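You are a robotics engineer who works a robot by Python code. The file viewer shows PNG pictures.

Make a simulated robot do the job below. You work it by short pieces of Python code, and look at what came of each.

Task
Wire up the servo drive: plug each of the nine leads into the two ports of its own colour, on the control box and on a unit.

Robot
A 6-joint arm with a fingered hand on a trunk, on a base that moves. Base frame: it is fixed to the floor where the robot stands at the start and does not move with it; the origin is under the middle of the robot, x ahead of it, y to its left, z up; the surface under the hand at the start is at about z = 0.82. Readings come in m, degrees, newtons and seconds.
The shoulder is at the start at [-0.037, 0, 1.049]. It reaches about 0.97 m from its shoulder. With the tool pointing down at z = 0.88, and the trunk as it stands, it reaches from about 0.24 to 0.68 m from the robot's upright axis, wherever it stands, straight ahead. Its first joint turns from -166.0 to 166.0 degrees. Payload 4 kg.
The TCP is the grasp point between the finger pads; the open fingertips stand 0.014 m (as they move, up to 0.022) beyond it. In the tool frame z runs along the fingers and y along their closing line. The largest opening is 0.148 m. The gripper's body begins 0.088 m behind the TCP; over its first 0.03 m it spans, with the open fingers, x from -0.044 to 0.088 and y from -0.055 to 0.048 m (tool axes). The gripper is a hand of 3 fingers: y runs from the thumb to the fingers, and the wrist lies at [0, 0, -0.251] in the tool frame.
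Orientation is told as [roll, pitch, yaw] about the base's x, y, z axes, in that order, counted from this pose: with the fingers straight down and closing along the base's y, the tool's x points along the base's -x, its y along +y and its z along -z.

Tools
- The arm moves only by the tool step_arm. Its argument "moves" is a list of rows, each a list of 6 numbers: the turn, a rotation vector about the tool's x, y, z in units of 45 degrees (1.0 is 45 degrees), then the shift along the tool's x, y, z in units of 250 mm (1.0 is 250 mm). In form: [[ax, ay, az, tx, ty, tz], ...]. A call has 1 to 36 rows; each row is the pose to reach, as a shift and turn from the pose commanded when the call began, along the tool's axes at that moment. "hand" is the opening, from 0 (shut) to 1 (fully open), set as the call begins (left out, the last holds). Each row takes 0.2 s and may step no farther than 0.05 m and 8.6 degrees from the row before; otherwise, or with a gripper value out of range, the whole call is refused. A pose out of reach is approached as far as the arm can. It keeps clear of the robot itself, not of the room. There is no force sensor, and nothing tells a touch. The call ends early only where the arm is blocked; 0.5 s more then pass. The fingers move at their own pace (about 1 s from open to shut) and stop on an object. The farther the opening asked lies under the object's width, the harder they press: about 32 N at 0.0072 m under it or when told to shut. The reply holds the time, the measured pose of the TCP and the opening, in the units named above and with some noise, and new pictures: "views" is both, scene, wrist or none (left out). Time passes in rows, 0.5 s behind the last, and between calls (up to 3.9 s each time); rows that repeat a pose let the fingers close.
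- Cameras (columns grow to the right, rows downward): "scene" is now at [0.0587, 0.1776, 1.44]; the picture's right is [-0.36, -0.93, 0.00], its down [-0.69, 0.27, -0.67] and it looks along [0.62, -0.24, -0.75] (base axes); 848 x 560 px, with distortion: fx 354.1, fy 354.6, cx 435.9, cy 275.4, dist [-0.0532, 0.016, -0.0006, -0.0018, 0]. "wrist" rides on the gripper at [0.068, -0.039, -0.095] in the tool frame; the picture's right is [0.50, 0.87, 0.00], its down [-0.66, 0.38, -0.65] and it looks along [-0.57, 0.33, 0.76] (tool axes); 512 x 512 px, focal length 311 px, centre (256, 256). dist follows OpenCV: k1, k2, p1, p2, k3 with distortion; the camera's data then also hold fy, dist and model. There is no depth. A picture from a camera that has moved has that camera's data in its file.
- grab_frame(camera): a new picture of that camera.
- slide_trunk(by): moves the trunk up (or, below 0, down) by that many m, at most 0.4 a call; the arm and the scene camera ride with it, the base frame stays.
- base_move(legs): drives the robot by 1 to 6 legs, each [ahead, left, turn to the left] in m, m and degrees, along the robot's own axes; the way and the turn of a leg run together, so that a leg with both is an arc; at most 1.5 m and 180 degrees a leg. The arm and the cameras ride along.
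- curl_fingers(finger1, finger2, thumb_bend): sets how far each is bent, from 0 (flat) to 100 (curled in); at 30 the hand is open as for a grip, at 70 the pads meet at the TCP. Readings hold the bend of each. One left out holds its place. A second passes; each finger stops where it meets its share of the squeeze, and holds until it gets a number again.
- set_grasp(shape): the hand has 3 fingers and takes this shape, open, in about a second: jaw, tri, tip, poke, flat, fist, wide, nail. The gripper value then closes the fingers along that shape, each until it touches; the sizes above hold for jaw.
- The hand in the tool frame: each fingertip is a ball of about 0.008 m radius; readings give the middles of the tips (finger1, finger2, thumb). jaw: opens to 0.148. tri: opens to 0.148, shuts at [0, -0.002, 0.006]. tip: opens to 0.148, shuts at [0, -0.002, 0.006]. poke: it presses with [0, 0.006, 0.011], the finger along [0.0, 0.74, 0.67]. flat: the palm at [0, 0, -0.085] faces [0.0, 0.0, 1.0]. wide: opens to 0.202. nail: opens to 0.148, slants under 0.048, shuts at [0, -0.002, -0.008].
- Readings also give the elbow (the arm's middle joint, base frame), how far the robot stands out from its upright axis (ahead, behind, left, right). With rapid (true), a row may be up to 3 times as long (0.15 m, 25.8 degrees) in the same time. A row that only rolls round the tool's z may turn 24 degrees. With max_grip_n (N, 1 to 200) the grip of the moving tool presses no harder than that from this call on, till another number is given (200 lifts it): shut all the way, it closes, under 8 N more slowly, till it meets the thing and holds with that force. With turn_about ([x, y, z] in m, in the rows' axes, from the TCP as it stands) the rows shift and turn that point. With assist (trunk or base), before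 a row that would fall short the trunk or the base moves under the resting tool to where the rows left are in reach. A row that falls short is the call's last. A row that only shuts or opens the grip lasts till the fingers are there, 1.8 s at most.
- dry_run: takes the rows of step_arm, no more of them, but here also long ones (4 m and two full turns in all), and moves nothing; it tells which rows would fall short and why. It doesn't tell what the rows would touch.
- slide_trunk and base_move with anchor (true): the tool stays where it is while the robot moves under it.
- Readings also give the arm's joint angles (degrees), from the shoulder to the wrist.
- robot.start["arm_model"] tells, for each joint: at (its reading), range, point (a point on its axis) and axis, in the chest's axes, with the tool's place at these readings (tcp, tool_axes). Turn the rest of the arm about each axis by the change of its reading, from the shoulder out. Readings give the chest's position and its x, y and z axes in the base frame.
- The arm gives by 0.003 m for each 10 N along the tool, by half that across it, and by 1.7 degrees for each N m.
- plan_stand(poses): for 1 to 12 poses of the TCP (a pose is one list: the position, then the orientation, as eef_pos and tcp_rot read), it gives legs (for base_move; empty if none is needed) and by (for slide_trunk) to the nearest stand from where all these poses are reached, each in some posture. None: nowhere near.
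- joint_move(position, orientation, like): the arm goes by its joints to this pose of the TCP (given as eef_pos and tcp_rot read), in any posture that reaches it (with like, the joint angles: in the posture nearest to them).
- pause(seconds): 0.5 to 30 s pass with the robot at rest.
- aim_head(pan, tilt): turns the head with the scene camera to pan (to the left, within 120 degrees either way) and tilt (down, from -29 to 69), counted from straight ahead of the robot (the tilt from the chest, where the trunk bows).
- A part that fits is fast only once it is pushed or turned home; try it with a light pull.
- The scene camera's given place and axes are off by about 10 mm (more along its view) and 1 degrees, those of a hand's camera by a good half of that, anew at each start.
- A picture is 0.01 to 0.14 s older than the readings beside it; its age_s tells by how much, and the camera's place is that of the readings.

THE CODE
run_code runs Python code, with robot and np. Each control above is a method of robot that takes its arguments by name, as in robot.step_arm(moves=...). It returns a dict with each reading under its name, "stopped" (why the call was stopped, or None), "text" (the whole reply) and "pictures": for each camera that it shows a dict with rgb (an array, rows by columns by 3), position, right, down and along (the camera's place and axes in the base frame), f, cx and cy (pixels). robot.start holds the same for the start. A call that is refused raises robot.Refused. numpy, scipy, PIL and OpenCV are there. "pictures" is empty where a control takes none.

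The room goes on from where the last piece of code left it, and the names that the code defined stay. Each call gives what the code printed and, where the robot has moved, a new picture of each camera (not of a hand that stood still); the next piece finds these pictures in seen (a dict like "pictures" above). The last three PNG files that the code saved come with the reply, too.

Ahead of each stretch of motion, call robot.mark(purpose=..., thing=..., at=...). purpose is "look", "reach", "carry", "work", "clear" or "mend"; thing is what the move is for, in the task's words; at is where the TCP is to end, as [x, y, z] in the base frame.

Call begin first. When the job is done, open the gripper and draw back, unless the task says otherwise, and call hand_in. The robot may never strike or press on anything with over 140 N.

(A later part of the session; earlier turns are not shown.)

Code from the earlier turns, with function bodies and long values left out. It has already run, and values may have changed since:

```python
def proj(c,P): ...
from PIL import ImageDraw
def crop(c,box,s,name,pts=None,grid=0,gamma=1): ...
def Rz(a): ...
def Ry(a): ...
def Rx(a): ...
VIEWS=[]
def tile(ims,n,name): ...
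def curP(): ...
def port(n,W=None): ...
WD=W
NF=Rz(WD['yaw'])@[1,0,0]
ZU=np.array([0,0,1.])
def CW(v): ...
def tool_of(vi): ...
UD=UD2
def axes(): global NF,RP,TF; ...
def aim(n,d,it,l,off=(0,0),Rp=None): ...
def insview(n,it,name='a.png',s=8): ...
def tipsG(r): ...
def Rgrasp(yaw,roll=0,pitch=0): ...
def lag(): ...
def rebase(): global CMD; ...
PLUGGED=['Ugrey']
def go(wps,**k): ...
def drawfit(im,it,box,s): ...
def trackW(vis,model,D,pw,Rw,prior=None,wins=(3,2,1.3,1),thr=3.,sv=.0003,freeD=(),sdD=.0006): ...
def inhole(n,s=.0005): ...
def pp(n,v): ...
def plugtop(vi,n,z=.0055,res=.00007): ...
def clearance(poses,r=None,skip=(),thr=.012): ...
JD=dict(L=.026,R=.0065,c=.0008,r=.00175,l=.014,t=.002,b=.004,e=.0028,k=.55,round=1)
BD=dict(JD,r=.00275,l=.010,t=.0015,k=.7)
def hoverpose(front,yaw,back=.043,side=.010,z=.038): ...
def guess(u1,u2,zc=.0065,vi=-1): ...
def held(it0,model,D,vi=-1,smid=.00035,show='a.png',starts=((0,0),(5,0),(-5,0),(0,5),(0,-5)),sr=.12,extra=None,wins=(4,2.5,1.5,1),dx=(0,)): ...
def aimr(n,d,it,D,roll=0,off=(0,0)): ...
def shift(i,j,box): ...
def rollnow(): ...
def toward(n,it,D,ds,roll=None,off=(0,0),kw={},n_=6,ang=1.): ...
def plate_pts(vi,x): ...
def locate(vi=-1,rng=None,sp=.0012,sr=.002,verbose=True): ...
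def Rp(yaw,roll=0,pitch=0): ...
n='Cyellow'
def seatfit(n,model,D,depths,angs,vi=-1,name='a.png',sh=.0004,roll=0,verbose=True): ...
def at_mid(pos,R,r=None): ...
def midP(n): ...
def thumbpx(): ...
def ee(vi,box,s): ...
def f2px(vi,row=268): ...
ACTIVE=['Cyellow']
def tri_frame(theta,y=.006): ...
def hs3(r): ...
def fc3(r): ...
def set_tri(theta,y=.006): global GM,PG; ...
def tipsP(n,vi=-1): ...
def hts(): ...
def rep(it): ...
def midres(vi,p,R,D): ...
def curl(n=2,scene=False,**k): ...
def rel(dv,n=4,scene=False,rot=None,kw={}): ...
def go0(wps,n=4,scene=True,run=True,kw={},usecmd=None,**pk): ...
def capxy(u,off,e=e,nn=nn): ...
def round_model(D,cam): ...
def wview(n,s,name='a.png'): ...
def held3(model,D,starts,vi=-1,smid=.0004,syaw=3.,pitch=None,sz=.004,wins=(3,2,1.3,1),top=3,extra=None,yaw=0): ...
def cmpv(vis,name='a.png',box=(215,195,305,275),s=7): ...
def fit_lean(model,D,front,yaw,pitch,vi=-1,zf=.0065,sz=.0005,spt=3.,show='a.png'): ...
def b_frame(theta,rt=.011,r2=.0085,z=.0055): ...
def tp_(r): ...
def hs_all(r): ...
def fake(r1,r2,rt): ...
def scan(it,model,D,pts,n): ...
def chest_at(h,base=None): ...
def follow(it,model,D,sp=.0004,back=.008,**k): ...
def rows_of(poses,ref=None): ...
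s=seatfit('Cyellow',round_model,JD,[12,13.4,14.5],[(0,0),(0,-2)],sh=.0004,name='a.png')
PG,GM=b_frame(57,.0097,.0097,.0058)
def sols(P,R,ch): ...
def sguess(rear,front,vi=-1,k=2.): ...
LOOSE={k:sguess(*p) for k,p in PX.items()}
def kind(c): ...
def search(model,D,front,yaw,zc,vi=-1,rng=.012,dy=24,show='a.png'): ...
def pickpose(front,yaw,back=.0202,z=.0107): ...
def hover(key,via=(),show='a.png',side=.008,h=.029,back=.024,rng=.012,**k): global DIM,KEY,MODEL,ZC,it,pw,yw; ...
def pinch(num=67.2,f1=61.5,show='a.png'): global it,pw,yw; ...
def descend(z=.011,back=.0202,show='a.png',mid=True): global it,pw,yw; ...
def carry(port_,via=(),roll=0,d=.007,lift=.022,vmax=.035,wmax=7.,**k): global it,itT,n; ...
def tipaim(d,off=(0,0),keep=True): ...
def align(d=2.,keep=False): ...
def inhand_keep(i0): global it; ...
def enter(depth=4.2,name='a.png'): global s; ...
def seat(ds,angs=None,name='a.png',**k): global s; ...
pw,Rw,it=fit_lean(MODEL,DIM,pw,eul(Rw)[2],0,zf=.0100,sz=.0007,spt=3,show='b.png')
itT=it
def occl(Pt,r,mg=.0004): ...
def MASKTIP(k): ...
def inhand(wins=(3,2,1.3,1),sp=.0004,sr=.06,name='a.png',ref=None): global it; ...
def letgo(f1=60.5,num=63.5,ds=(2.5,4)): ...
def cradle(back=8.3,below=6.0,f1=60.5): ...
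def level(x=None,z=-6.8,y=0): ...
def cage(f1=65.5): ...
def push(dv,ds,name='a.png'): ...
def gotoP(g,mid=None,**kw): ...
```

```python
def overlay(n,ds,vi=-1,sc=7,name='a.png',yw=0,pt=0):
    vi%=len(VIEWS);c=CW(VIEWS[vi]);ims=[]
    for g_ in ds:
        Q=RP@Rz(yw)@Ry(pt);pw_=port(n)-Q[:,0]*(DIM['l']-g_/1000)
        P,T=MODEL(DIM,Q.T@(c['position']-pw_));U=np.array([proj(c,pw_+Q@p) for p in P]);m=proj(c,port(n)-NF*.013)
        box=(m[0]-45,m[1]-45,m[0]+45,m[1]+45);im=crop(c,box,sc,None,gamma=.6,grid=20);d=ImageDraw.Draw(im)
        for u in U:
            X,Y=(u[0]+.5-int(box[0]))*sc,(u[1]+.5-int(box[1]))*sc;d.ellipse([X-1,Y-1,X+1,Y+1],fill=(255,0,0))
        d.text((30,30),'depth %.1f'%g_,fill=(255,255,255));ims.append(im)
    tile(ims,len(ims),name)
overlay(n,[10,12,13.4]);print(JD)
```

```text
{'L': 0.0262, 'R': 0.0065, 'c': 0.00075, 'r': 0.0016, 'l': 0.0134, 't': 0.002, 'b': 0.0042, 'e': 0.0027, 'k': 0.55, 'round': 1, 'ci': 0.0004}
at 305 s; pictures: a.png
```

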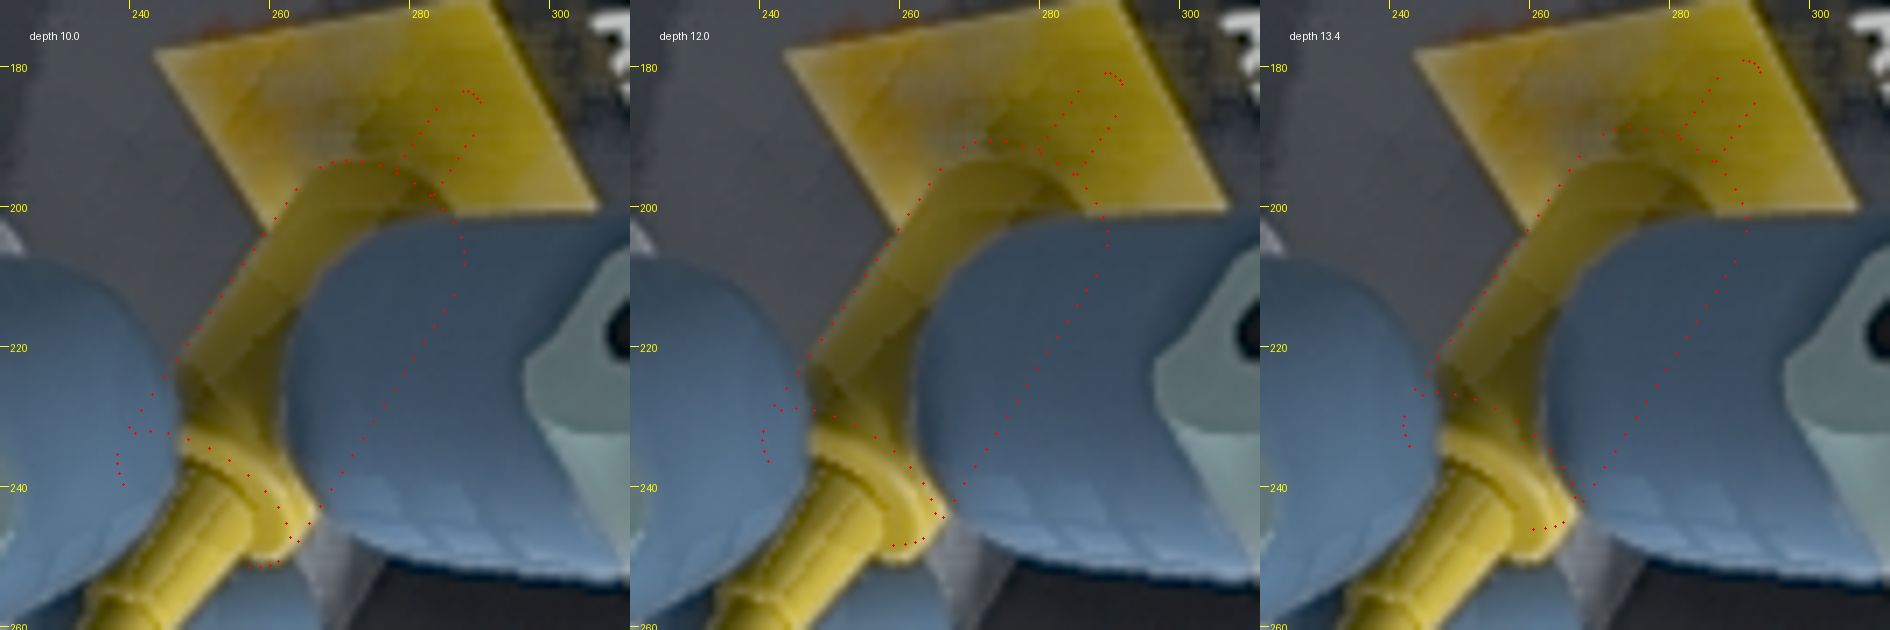

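```python
push([(1.5,-1.2,0.3),(4,-1.5,0.3)],[10,12,13.4],name='b.png');overlay(n,[10.5,12,13.4])
```

```text
locate 221 {'Ured': 20, 'Ugreen': 26, 'Uyellow': 16} [0.7  0.98 0.34] [ 0.05 -0.01 -0.  ] 0.06
moved [ 1.98 -0.44  0.12] asked [ 4.  -1.5  0.3] lag [-7.5  0.5 -1. ] tips [[12.1, -0.0, 16.7], [-0.4, -7.7, -0.4], [0.6, 7.6, 0.0]]
score 21 med 0.15 depth 6.8 ang [-0.4  7.5 -6.3] rear [-32.3   3.    4.4] hole [-0.5  0.1]
score 20 med 0.28 depth 10.6 ang [-0.1  2.9 -2.8] rear [-28.9   1.    1.6] hole [-0.4  0.2]
score 20 med 0.18 depth 14.2 ang [ 0.  -2.7 -0.4] rear [-25.4  -0.4  -0.9] hole [-0.5  0.3]
tips [[-17.4, 0.6, 12.2], [-30.0, -7.0, -4.8], [-29.1, 8.2, -4.4]]
221 G [23.2 -0.5  5.5] [-0.5  7.2 -6.5] n 28 sc 22 med 0.15 f1,f2,th in plug [[-12.4, -0.8, 9.7], [-21.7, -9.7, -8.8], [-22.5, 5.6, -8.3]]
PG [-29.7   0.7  -4.4]
at 306 s; pictures: scene, wrist, b.png, a.png
```

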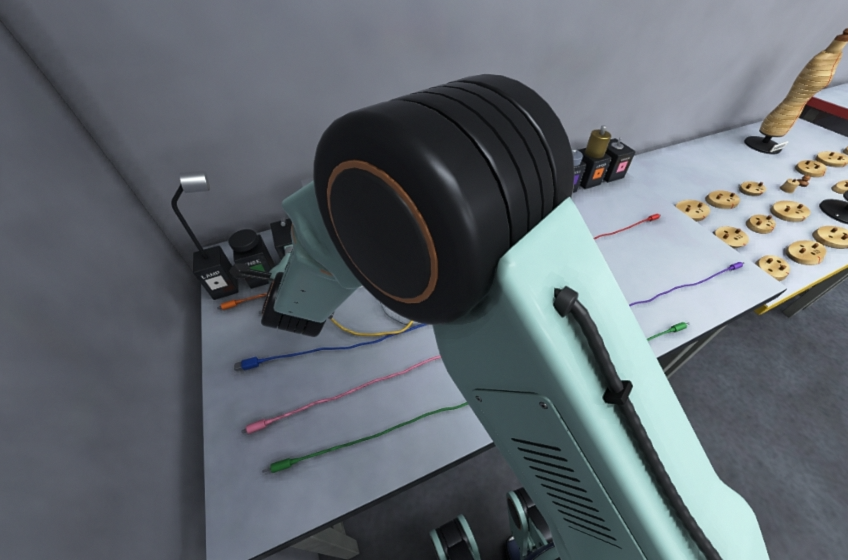

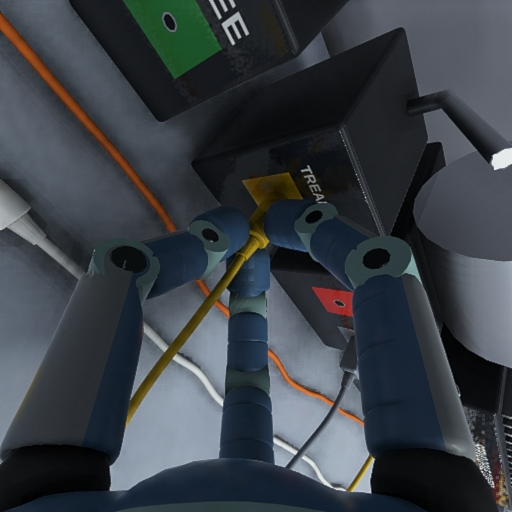

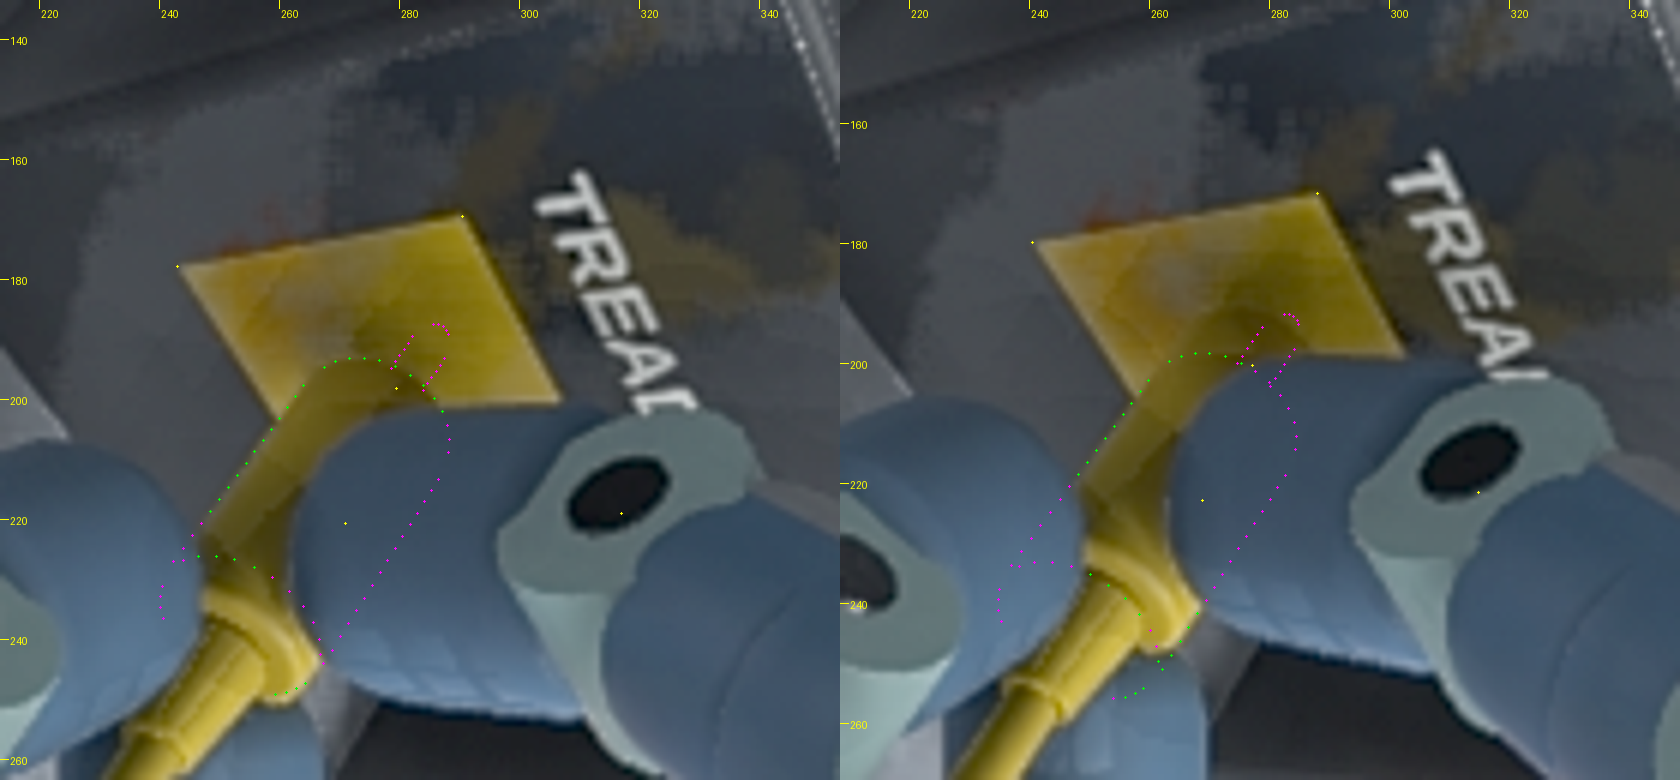

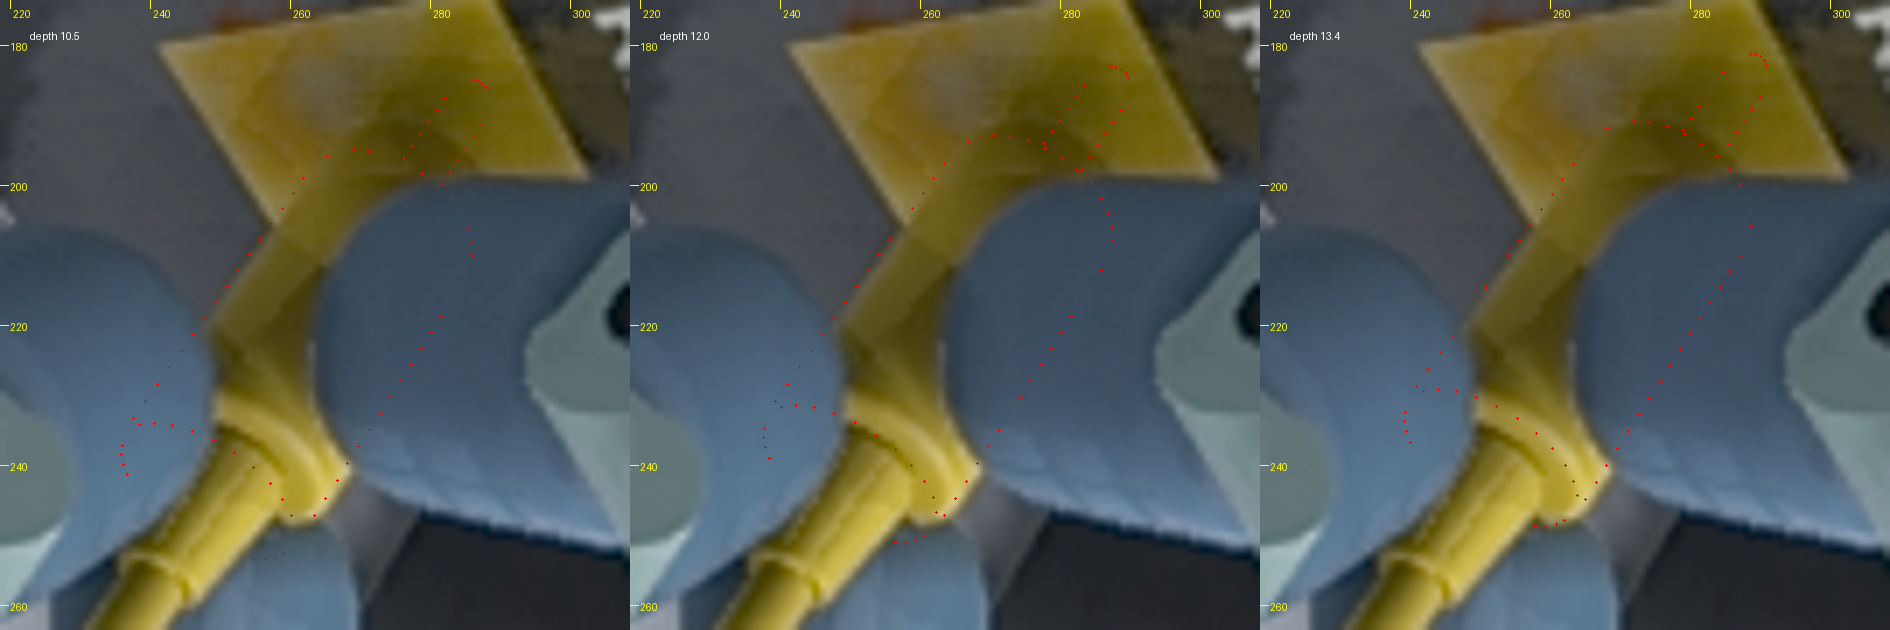

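```python
rel([(-4.5,0,.5),(-8.5,0,1)],n=2)
robot.mark(purpose='clear',thing='yellow lead plug',at=[float(x) for x in pp(n,(-60,0,45))])
curl(finger1=61.5,finger2=65,thumb_bend=65,n=8,scene=False)
seat([12,13.4],[(0,0),(0,-3)],name='b.png');overlay(n,[12,13.4])
```

```text
locate 222 {'Ured': 21, 'Ugreen': 26, 'Uyellow': 16} [-0.33  0.24  0.08] [ 0.05  0.04 -0.09] 0.08
moved [-1.2  -0.29  1.18] asked [-8.5  0.   1. ] lag [-0.2  0.2 -0.8] tips [[10.6, -0.1, 18.7], [1.0, -8.0, -0.7], [0.8, 8.9, -0.0]]
locate 223 {'Ured': 34, 'Ugreen': 26, 'Uyellow': 14} [-1.12  0.37  0.29] [ 0.01 -0.04 -0.  ] 0.07
bend [61.0, 65.0, 65.0] tips [[16.0, -1.8, 24.8], [-2.0, -14.6, -4.0], [-1.6, 15.7, -3.7]] lag [ 0.   0.1 -0.5]
score 48 med 0.16 depth 13.3 ang [-0.   1.1 -1.2] rear [-26.3   0.4   1.1] hole [-0.2  0.5]
score 45 med 0.28 depth 13.9 ang [-0.1 -2.7  1.1] rear [-25.7  -0.8  -0.7] hole [-0.3  0.5]
score 45 med 0.30 depth 13.9 ang [-0.  -2.7  1.1] rear [-25.7  -0.8  -0.7] hole [-0.3  0.5]
tips [[-14.6, -1.4, 21.9], [-32.6, -14.4, -6.8], [-32.2, 15.9, -6.7]]
223 G [30.5 -0.4  3.5] [ 0.2  1.1 -1.3] n 56 sc 48 med 0.16 f1,f2,th in plug [[-14.9, -1.6, 21.0], [-32.1, -14.9, -8.1], [-32.3, 15.4, -7.9]]
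at 308 s; pictures: scene, wrist, b.png, a.png
```

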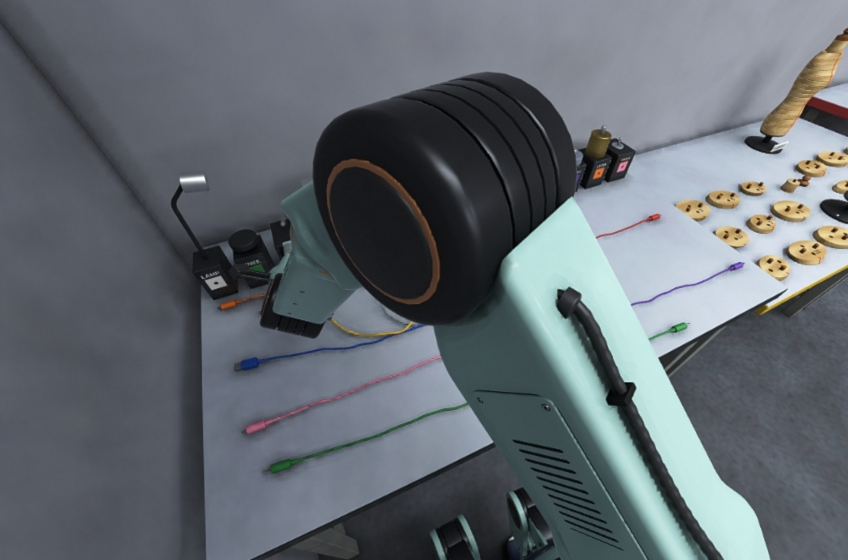

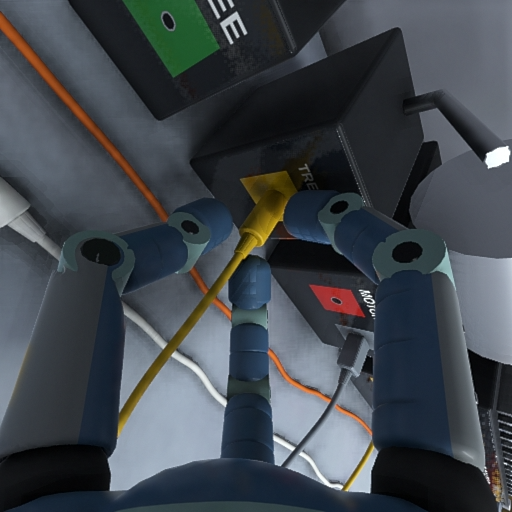

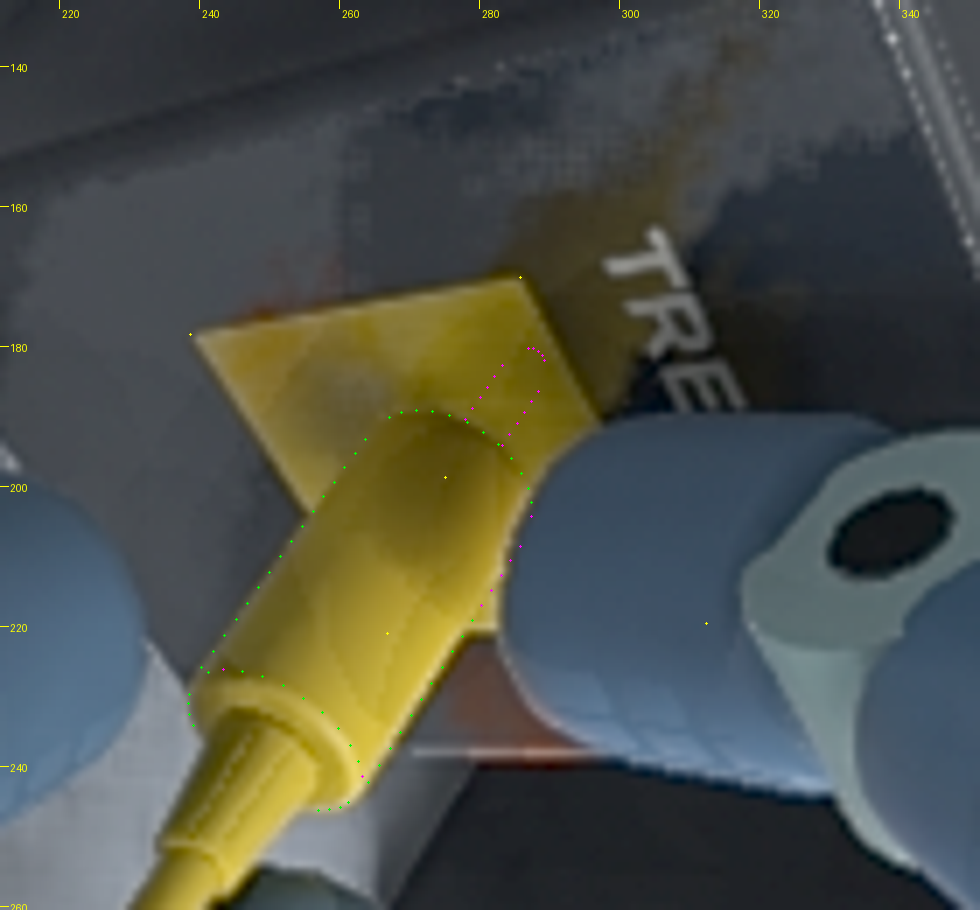

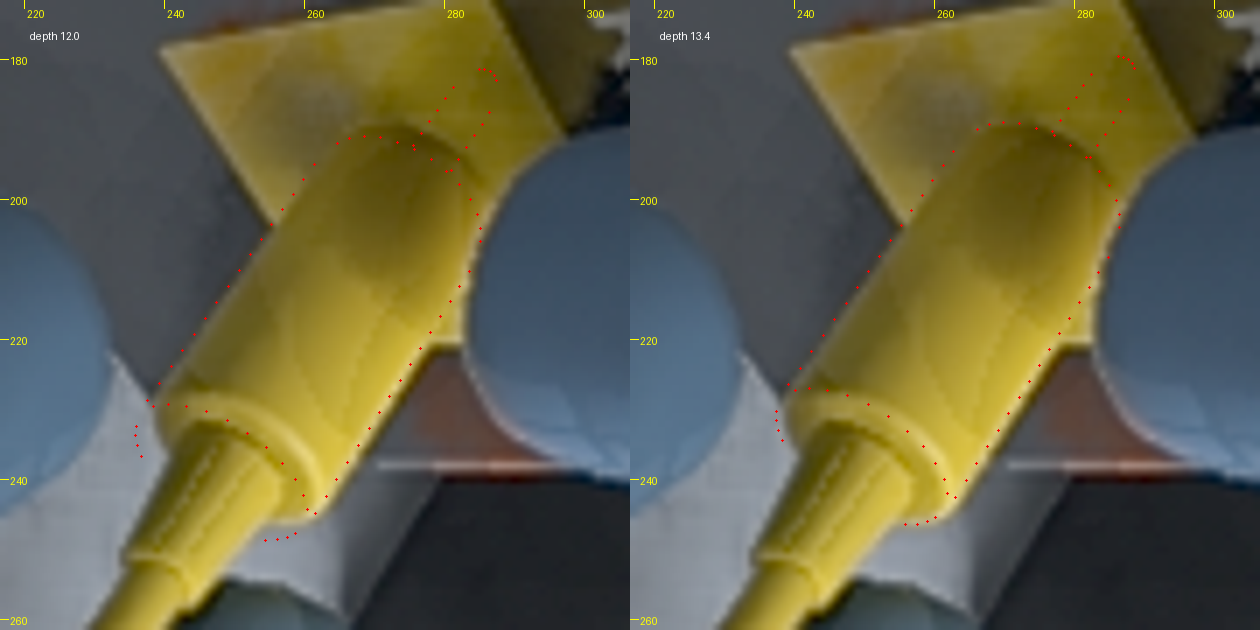

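```python
PLUGGED.append(n)
print(BD,UD,LOOSE)
```

```text
{'L': 0.0264, 'R': 0.0065, 'c': 0.00075, 'r': 0.00272, 'l': 0.0087, 't': 0.0015, 'b': 0.0042, 'e': 0.0027, 'k': 0.7, 'round': 1} {'L': np.float64(0.026418353233820763), 'W': np.float64(0.014622038874228633), 'H': np.float64(0.011075199398315472), 'c': np.float64(0.0007937598076697046), 'l': np.float64(0.012793463331083174), 'w': np.float64(0.011816919218261219), 'h': np.float64(0.007616314458530412), 't': np.float64(0.0012618141537937436), 'u': np.float64(0.0003261081709214554)} {'yellowL': (array([0.6819, 0.4325]), 69.1), 'whiteL': (array([0.7291, 0.4116]), 84.7), 'orangeL': (array([0.771 , 0.4875]), 85.2), 'blueL': (array([0.6239, 0.4524]), 87.0), 'pinkL': (array([0.508 , 0.4501]), 84.2), 'greenL': (array([0.4386, 0.42  ]), 83.9), 'redL': (array([0.6166, 0.0374]), 94.7), 'purpleL': (array([ 0.4796, -0.0096]), 87.7), 'blueR': (array([ 0.6197, -0.1089]), -79.8), 'pinkR': (array([ 0.5374, -0.2542]), -92.9), 'greenR': (array([ 0.4031, -0.3266]), -97.0), 'whiteR': (array([ 0.7011, -0.3053]), -103.2), 'redR': (array([ 0.6744, -0.5253]), -97.3), 'purpleR': (array([ 0.4754, -0.5756]), -96.2), 'orangeR': (array([ 0.7968, -0.076 ]), -102.2)}
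at 308 s; pictures: none, as the robot has not moved
```

```python
def leave(up=16):
    P,R=curP();return [(P+ZU*up/1000-NF*.002,R),(P-NF*.03+ZU*(.019+up/1000+.016),R)]
def arcvia(P0,y0,P1,y1,zs,fr=(.35,.72)):
    return [(np.r_[(P0+(P1-P0)*f)[:2],z],Rgrasp(y0+(y1-y0)*min(1,f*1.1))) for f,z in zip(fr,zs)]
rebase()
lv=leave();f,y=LOOSE['whiteR'];Pt=pickpose(f,y)[0]
via=lv+arcvia(lv[-1][0],2.7,Pt,y,(.945,.925))
via[2][0][0]-=.02;via[3][0][0]-=.02
P,R=pickpose(f,y,.024,.029)
ps=go(via+[(P+[0,0,.018],R),(P,R)],run=False,vmax=.045,wmax=8,skip=('Uyellow',))
```

```text
clearance mm: {'unit': (7.5, 'f1tip', 0)}
19 rows; q min [-34.  15.  66.  52. -70.  -1.] max [ 14.  49. 115. 120. -31.  22.] err 0.0
at 308 s; pictures: none, as the robot has not moved
```

```python
hover('whiteR',via=via,vmax=.045,wmax=8,skip=('Uyellow',),kw=dict(max_grip_n=22))
```

```text
clearance mm: {'unit': (7.5, 'f1tip', 0)}
19 rows; q min [-34.  15.  63.  52. -71.  -2.] max [ 14.  50. 115. 121. -31.  22.] err 0.0
locate 224 {} [0. 0. 0.] [0. 0. 0.] None
miss mm [-1.6  1.  -0.9] deg [ 0.2 -0.1 -0.2] lag [-1.6  1.  -0.9] bend [61.0, 65.0, 65.0] tips [[16.0, -1.8, 24.8], [-2.5, -15.5, -2.6], [-2.3, 14.2, -4.1]]
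found [ 0.7059 -0.3047  0.8275] -98.7 off guess [4.8 0.6] 4.5 scores [46, 46, 46, 46, 46] med 0.2
at 312 s; pictures: scene, wrist, a.png
```

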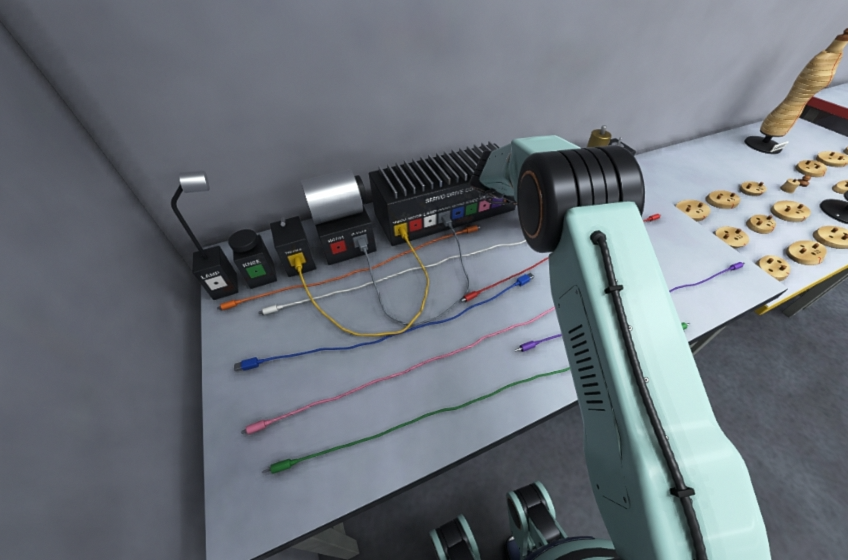

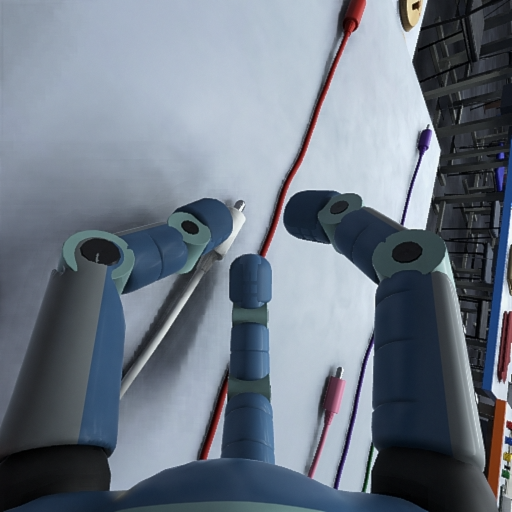

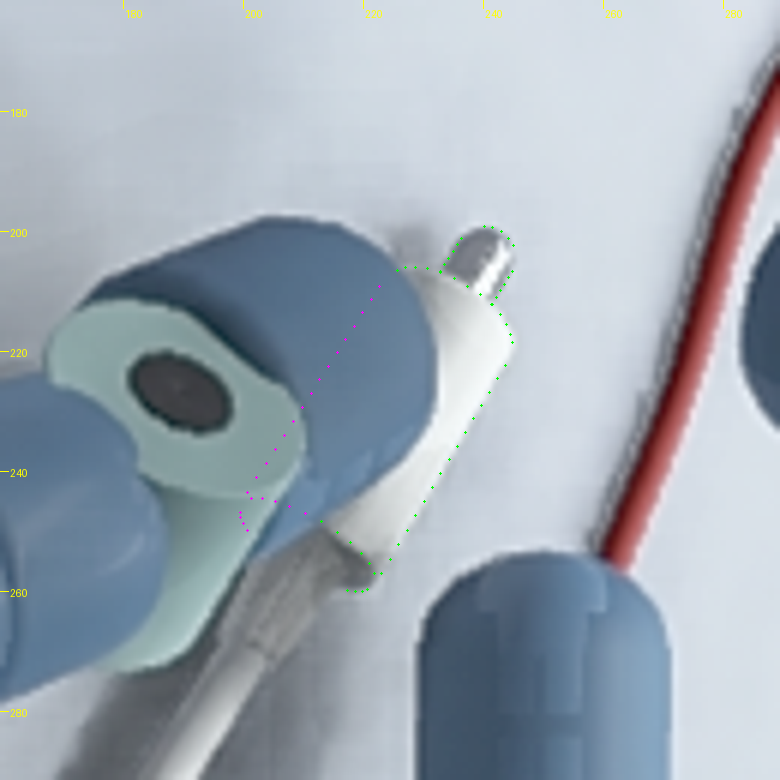

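```python
descend()
```

```text
clearance mm: {'table': (-1.1, 'thtip', 4)}
5 rows; q min [ 14.  48.  65. 116. -69.  -0.] max [ 14.  50.  71. 120. -64.   2.] err 0.0
locate 225 {} [0. 0. 0.] [0. 0. 0.] None
miss mm [-0.9 -1.4  0.8] deg [-0.4  0.1  0.3] lag [-0.9 -1.4  0.8] bend [61.0, 65.0, 65.0] tips [[16.0, -1.8, 24.8], [-2.5, -15.5, -2.6], [-2.3, 14.2, -4.1]]
on table [ 0.7048 -0.3043  0.8275] -97.4 scores [54, 31, 54, 54, 54, 54, 54] sd [0.14 0.12] 0.3
225 G [18.4 -0.6 -5.5] [0.1 0.2 1. ] n 69 sc 54 med 0.2 f1,f2,th in plug [[-2.6, -1.2, 30.2], [-21.2, -14.6, 2.8], [-20.4, 15.1, 1.3]]
heights [36.8  9.2  7.6]
at 314 s; pictures: scene, wrist, a.png
```

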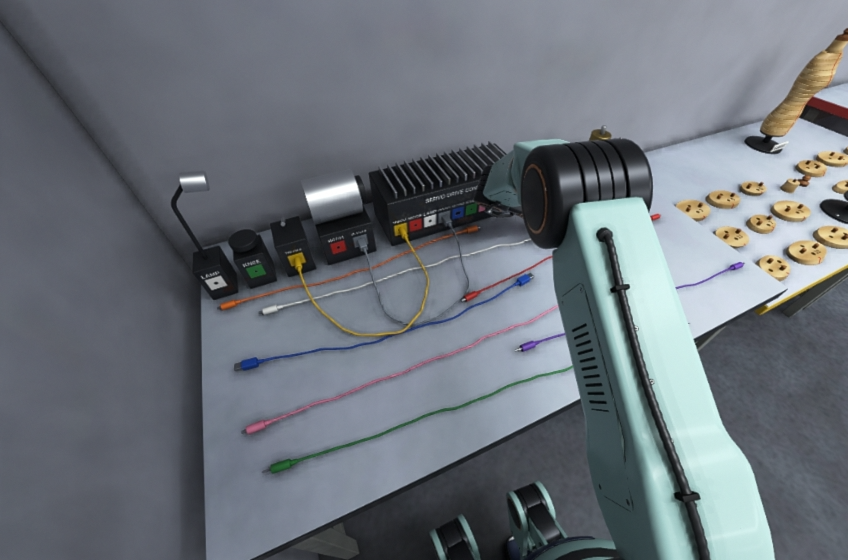

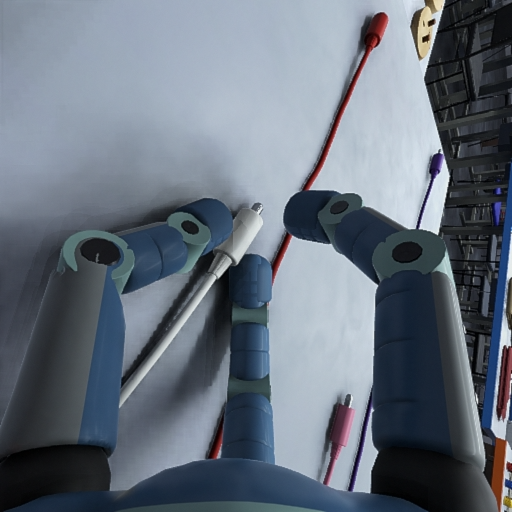

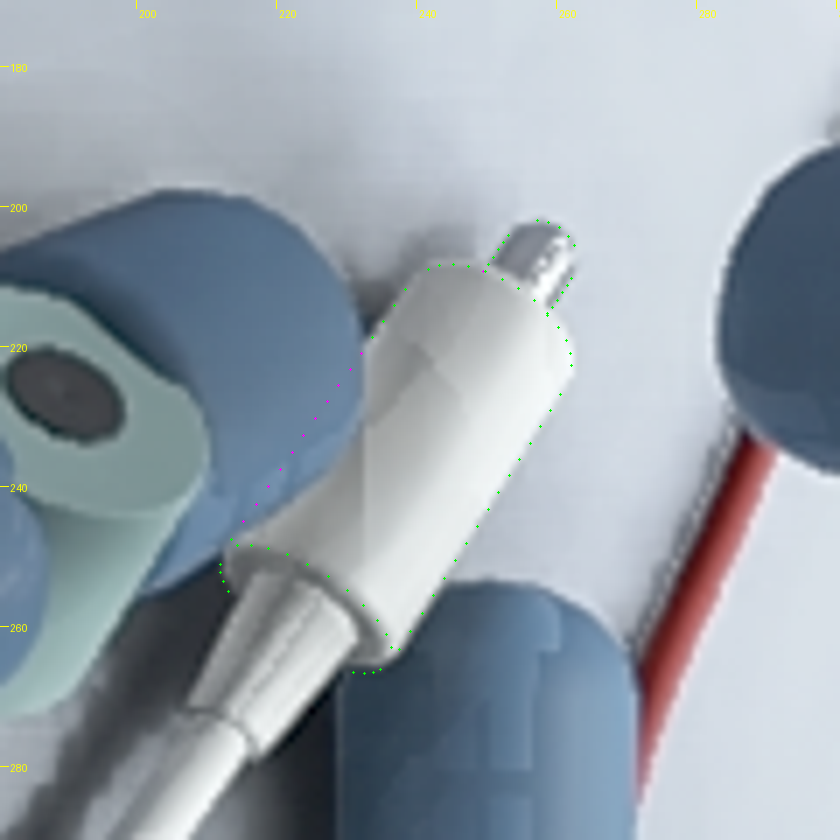

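```python
pinch(67.2)
```

```text
locate 226 {} [0. 0. 0.] [0. 0. 0.] None
bend [61.0, 67.0, 67.0] tips [[16.0, -1.8, 24.8], [-1.0, -11.1, -0.5], [-0.5, 10.8, -1.0]] lag [-1.  -1.4  0.9]
on table [ 0.7055 -0.3057  0.8275] -96.7 scores [40, 40, 40, 40, 40, 40, 40] sd [0.15 0.12] 0.5
226 G [19.6  0.5 -5.5] [0.  0.4 1.7] n 47 sc 40 med 0.18 f1,f2,th in plug [[-3.9, -2.1, 30.3], [-21.0, -10.9, 4.8], [-19.8, 10.9, 4.3]]
heights [36.8 11.3 10.9]
at 315 s; pictures: scene, wrist, a.png
```

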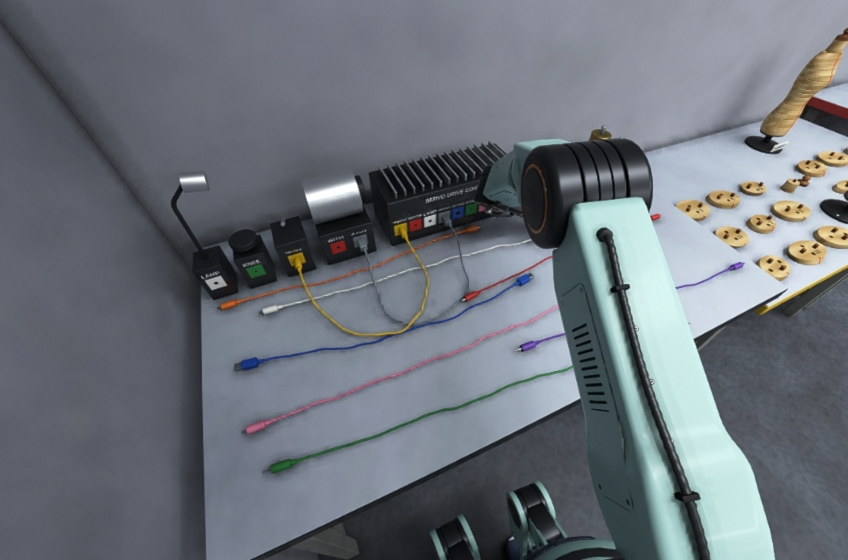

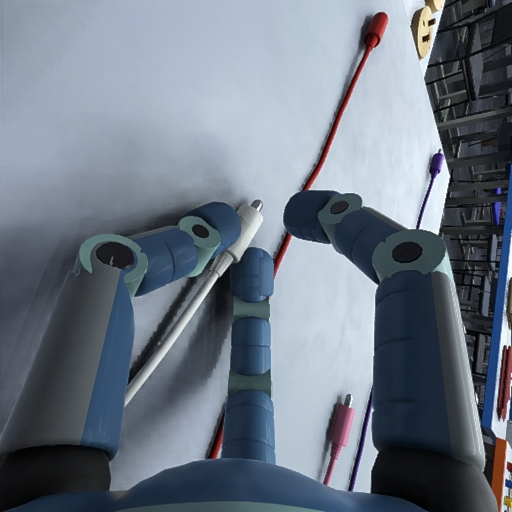

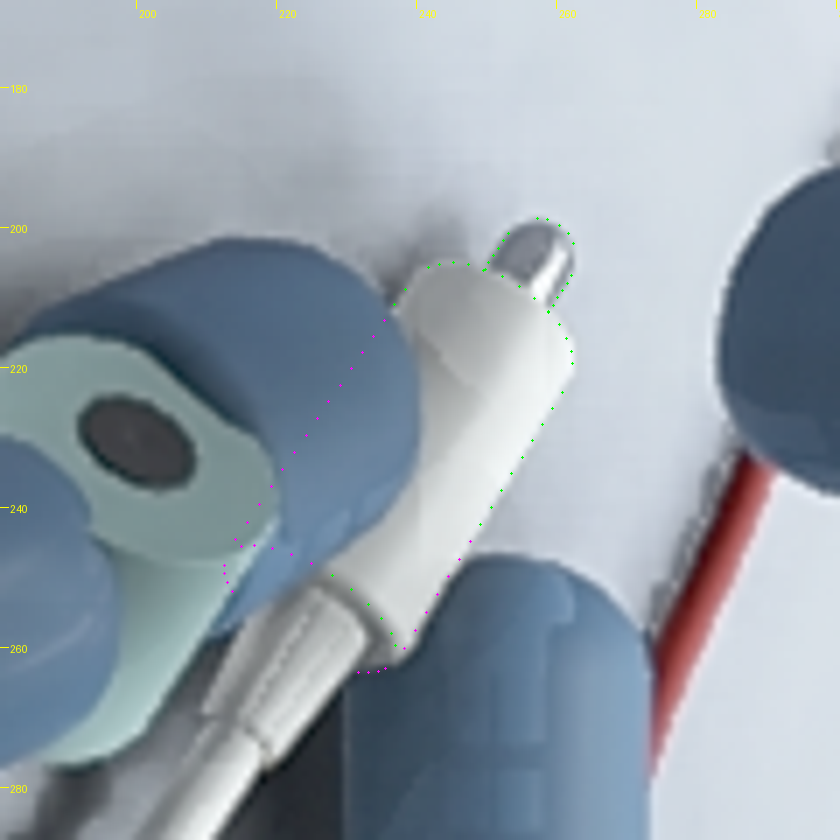

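```python
for k in range(150,len(VIEWS)):
    r=VIEWS[k]['r'];b=r.get('bend')
    if b and 66.5<=b[1]<=68: print(k,b,tipsG(r).tolist(),((tool_of(k)[0]+tool_of(k)[1]@PG)[2]-WD['zt']).round(4))
```

```text
150 [67.0, 67.0, 63.0] [[9.8, 2.0, 13.5], [0.1, -9.2, -4.5], [-10.0, 4.3, 9.6]] 0.0473
151 [67.0, 67.0, 63.0] [[9.8, 2.0, 13.5], [0.1, -9.2, -4.5], [-10.0, 4.3, 9.6]] 0.0475
161 [64.0, 68.0, 68.0] [[12.5, -1.2, 19.7], [0.2, -10.1, -0.7], [-0.5, 9.7, -1.1]] 0.0135
178 [63.0, 68.0, 70.0] [[14.6, -1.8, 20.7], [2.2, -10.0, -1.0], [2.0, 6.7, 0.2]] 0.0389
180 [65.0, 68.0, 70.0] [[12.7, -0.1, 15.0], [-1.2, -9.3, -1.9], [2.1, 7.9, -0.9]] 0.0415
197 [67.0, 68.0, 68.0] [[9.0, 0.2, 14.6], [-1.9, -11.7, -1.2], [0.0, 10.5, -0.7]] 0.0454
198 [67.0, 68.0, 68.0] [[9.0, 0.2, 14.6], [-0.6, -10.4, -1.1], [0.0, 10.5, -0.7]] 0.0475
199 [67.0, 68.0, 68.0] [[9.0, 0.2, 14.6], [-0.6, -10.4, -1.1], [0.0, 10.5, -0.7]] 0.0319
202 [61.0, 67.0, 67.0] [[16.5, -0.7, 24.7], [-0.4, -11.7, -2.3], [0.2, 12.5, -2.3]] 0.0142
203 [61.0, 67.0, 67.0] [[16.5, -0.7, 24.7], [-0.0, -12.1, -1.3], [0.2, 12.5, -2.3]] 0.0479
204 [61.0, 67.0, 67.0] [[16.5, -0.7, 24.7], [-0.0, -12.1, -1.3], [0.2, 12.5, -2.3]] 0.049
214 [66.0, 68.0, 70.0] [[11.8, 0.2, 16.9], [1.1, -9.6, -1.1], [1.1, 9.4, -1.1]] 0.0399
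215 [65.0, 68.0, 69.0] [[12.6, -1.0, 16.8], [0.9, -9.1, -1.0], [0.5, 9.0, 0.1]] 0.0399
219 [65.0, 68.0, 70.0] [[12.2, 1.1, 17.0], [1.7, -9.2, -0.5], [3.3, 6.5, -1.0]] 0.0401
222 [66.0, 68.0, 70.0] [[10.6, -0.1, 18.7], [1.0, -8.0, -0.7], [0.8, 8.9, -0.0]] 0.0418
226 [61.0, 67.0, 67.0] [[16.0, -1.8, 24.8], [-1.0, -11.1, -0.5], [-0.5, 10.8, -1.0]] 0.0119
at 315 s; pictures: none, as the robot has not moved
```

```python
def lift(port_,h=.024,d=(0,0,0)):
    global n,itT,it
    n=port_;ACTIVE[:]=[n];itT=it;rebase()
    robot.mark(purpose='carry',thing=KEY[:-1]+' lead plug',at=[float(x) for x in pp(n,(-30,0,0))])
    P,R=curP();go([(P+[0,0,h*.5],R),(P+[0,0,h]+np.array(d),R)],vmax=.012,n=8,scene=False,usecmd=False)
    inhand(sp=.001)
lift('Cwhite',d=(0,.004,0))
```

```text
clearance mm: {'table': (4.9, 'thdist', 0)}
5 rows; q min [ 14.  46.  71. 116. -65.   1.] max [ 14.  48.  72. 116. -64.   3.] err 0.0
locate 227 {} [0. 0. 0.] [0. 0. 0.] None
miss mm [-2.5 -0.8  1.2] deg [ 0.  -0.1 -0. ] lag [-2.5 -0.8  1.2] bend [61.0, 67.0, 67.0] tips [[16.0, -1.8, 24.8], [-1.0, -11.1, -0.5], [-0.5, 10.8, -1.0]]
[34, 34, 34, 34, 25]
227 G [19.5  0.7 -4.8] [ 0.  -0.6  2.8] n 46 sc 35 med 0.2 f1,f2,th in plug [[-3.3, -2.3, 29.6], [-21.0, -10.8, 4.5], [-19.5, 11.1, 4.0]]
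tip vs Cwhite (in, left, up) mm [-135.23 -337.67  -12.56] angles [  0.   -1.  -98.4]
at 316 s; pictures: scene, wrist, a.png
```

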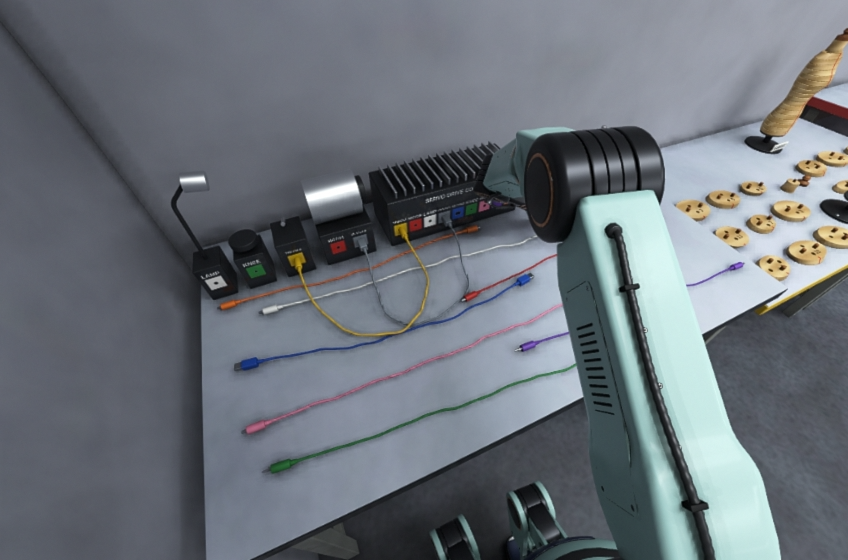

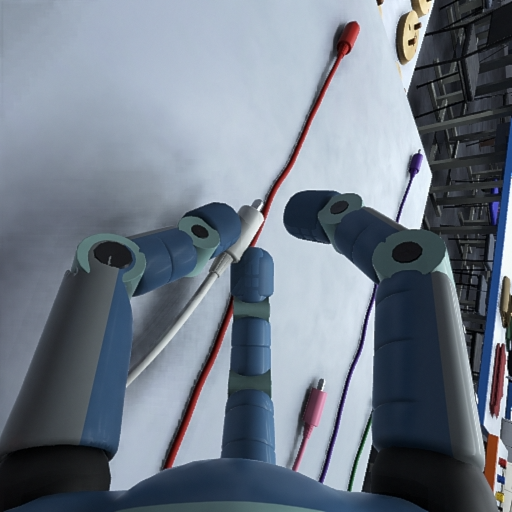

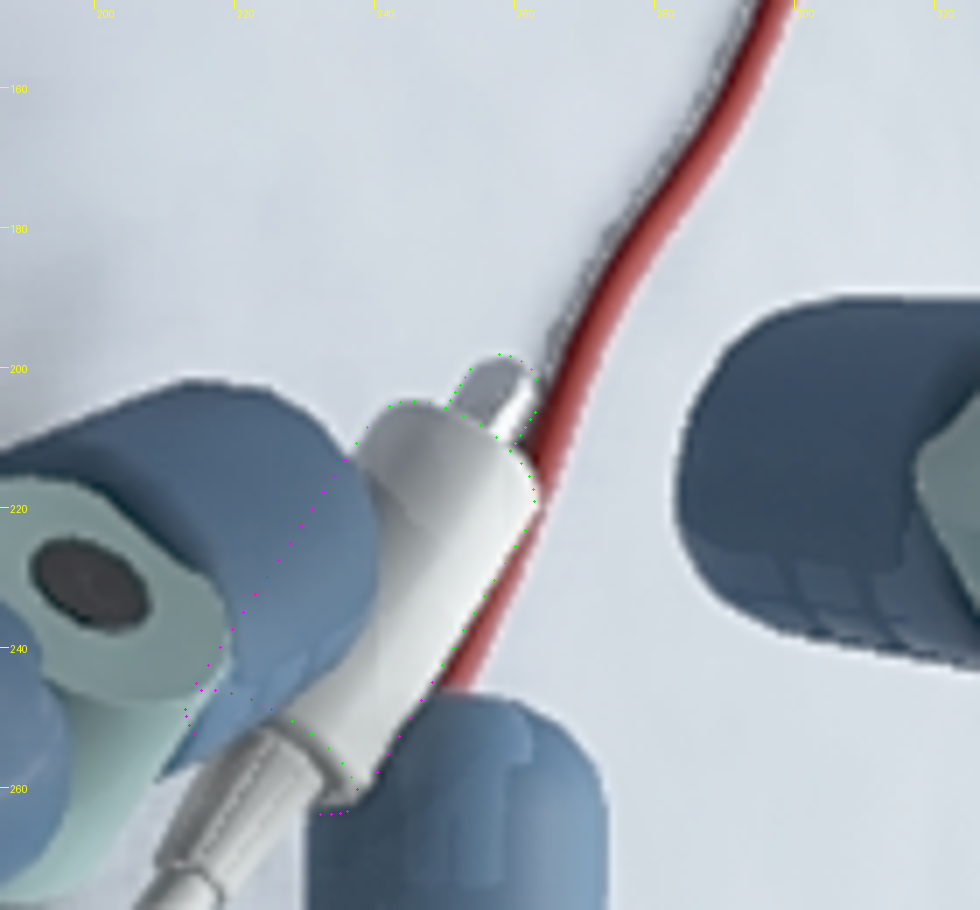

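```python
def carry2(via=(),roll=0,d=.006,vmax=.035,wmax=7.,run=True,pre=(.02,.004),**k):
    global it,itT
    itT=it;rebase()
    tgt=aimr(n,d,it,DIM,roll=roll) if DIM.get('round') else aim(n,d,it,DIM['l'])
    v=go(list(via)+[(tgt[0]-NF*pre[0]+ZU*pre[1],tgt[1]),tgt],vmax=vmax,wmax=wmax,n=10,scene=False,run=run,**k)
    if run: inhand()
ROLL=0
via=[(np.array([.705,-.215,.895]),Rgrasp(-55)),(pp(n,(-105,-110,48)),Rgrasp(-15)),(pp(n,(-80,-12,35)),Rp(-2))]
carry2(via,run=False)
```

```text
clearance mm: {'unit': (10.0, 'f1tip', 18), 'Cgrey': (4.7, 'f2dip', 18)}
19 rows; q min [  6.  14.  74. -20. -63.   2.] max [ 16.  44. 125. 115. -26.  74.] err 0.0
at 316 s; pictures: none, as the robot has not moved
```

```python
for k in(227,223,221,205,206): print(k,VIEWS[k]['r']['bend'],tipsG(VIEWS[k]['r']).tolist())
for roll in(0,-8,-15):
    print('roll',roll)
    for nm_,g,k in[('enter',(-24.5,0,4.5),227),('open',(-24.5,0,4.5),223),('cage0',(-40,0,-11),223),('home',(-30,0,-4.5),221),('homeopen',(-31,0,-3.5),223)]:
        gg=np.array(g,float);gg=Rx(roll)@gg
        print(nm_,end=' ');clearance([(pp('Cwhite',gg),Rp(0,roll))],r=VIEWS[k]['r'],thr=.015)
```

```text
227 [61.0, 67.0, 67.0] [[16.0, -1.8, 24.8], [-1.0, -11.1, -0.5], [-0.5, 10.8, -1.0]]
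223 [61.0, 65.0, 65.0] [[16.0, -1.8, 24.8], [-2.0, -14.6, -4.0], [-1.6, 15.7, -3.7]]
221 [66.0, 69.0, 70.0] [[12.1, -0.0, 16.7], [-0.4, -7.7, -0.4], [0.6, 7.6, 0.0]]
205 [60.0, 63.0, 62.0] [[17.6, 0.4, 25.7], [-3.5, -19.0, -6.4], [-3.9, 19.2, -4.7]]
206 [60.0, 63.0, 62.0] [[17.3, 0.2, 26.1], [-3.5, -19.0, -6.4], [-2.3, 17.3, -4.9]]
roll 0
enter clearance mm: {'unit': (0.5, 'f1tip', 0), 'Cgrey': (-1.1, 'f2dip', 0)}
open clearance mm: {'unit': (0.5, 'f1tip', 0), 'Cgrey': (-5.8, 'f2dip', 0)}
cage0 clearance mm: {'Cgrey': (8.9, 'f2dist', 0)}
home clearance mm: {'unit': (9.9, 'f1tip', 0), 'Cgrey': (1.5, 'f2dip', 0)}
homeopen clearance mm: {'unit': (7.0, 'f1tip', 0), 'Cgrey': (-1.1, 'f2dip', 0)}
roll -8
enter clearance mm: {'unit': (0.5, 'f1tip', 0), 'Cgrey': (2.0, 'f2dip', 0)}
open clearance mm: {'unit': (0.5, 'f1tip', 0), 'Cgrey': (-2.8, 'f2dip', 0)}
cage0 clearance mm: {'Cgrey': (5.7, 'f2dist', 0)}
home clearance mm: {'unit': (9.9, 'f1tip', 0), 'Cgrey': (1.2, 'f2dip', 0)}
homeopen clearance mm: {'unit': (7.0, 'f1tip', 0), 'Cgrey': (-2.3, 'f2dip', 0)}
roll -15
enter clearance mm: {'unit': (0.5, 'f1tip', 0), 'Cgrey': (5.0, 'f2dip', 0)}
open clearance mm: {'unit': (0.5, 'f1tip', 0), 'Cgrey': (0.5, 'f2dip', 0)}
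cage0 clearance mm: {'Cgrey': (3.3, 'f2dist', 0)}
home clearance mm: {'unit': (9.9, 'f1tip', 0), 'Cgrey': (1.8, 'f2dip', 0)}
homeopen clearance mm: {'unit': (7.0, 'f1tip', 0), 'Cgrey': (-2.0, 'f2dip', 0)}
at 316 s; pictures: none, as the robot has not moved
```

```python
ROLL=-12
via=[(np.array([.705,-.215,.895]),Rgrasp(-55)),(pp(n,(-105,-110,48)),Rgrasp(-15,-5)),(pp(n,(-80,-12,35)),Rp(-2,-12))]
carry2(via,roll=ROLL,d=.005)
```

```text
clearance mm: {'unit': (9.0, 'f1tip', 18), 'Cgrey': (7.8, 'f2dip', 18)}
19 rows; q min [  2.  14.  74.   2. -63.   2.] max [ 16.  44. 126. 115. -26.  54.] err 0.0
locate 228 {'Cred': 44, 'Cgreen': 44, 'Cgrey': 9, 'Cyellow': 17, 'Cblue': 29, 'Cwhite': 23} [1.31 0.68 0.99] [ 0.11  0.06 -0.02] 0.05
miss mm [ 4.7 -0.   0.7] deg [ 0.4 -0.1 -0.2] lag [ 4.7 -0.   0.7] bend [61.0, 68.0, 67.0] tips [[16.0, -1.8, 24.8], [-0.5, -10.6, 0.2], [-0.5, 10.8, -1.0]]
[28, 28, 29, 28, 28]
228 G [19.1  0.9 -5.7] [0.3 0.5 2.2] n 36 sc 31 med 0.13 f1,f2,th in plug [[-3.5, -2.4, 30.5], [-20.1, -10.7, 5.8], [-19.3, 10.7, 4.5]]
tip vs Cwhite (in, left, up) mm [-0.73 -0.19 -0.33] angles [-11.3   0.9  -1. ]
at 321 s; pictures: scene, wrist, a.png
```

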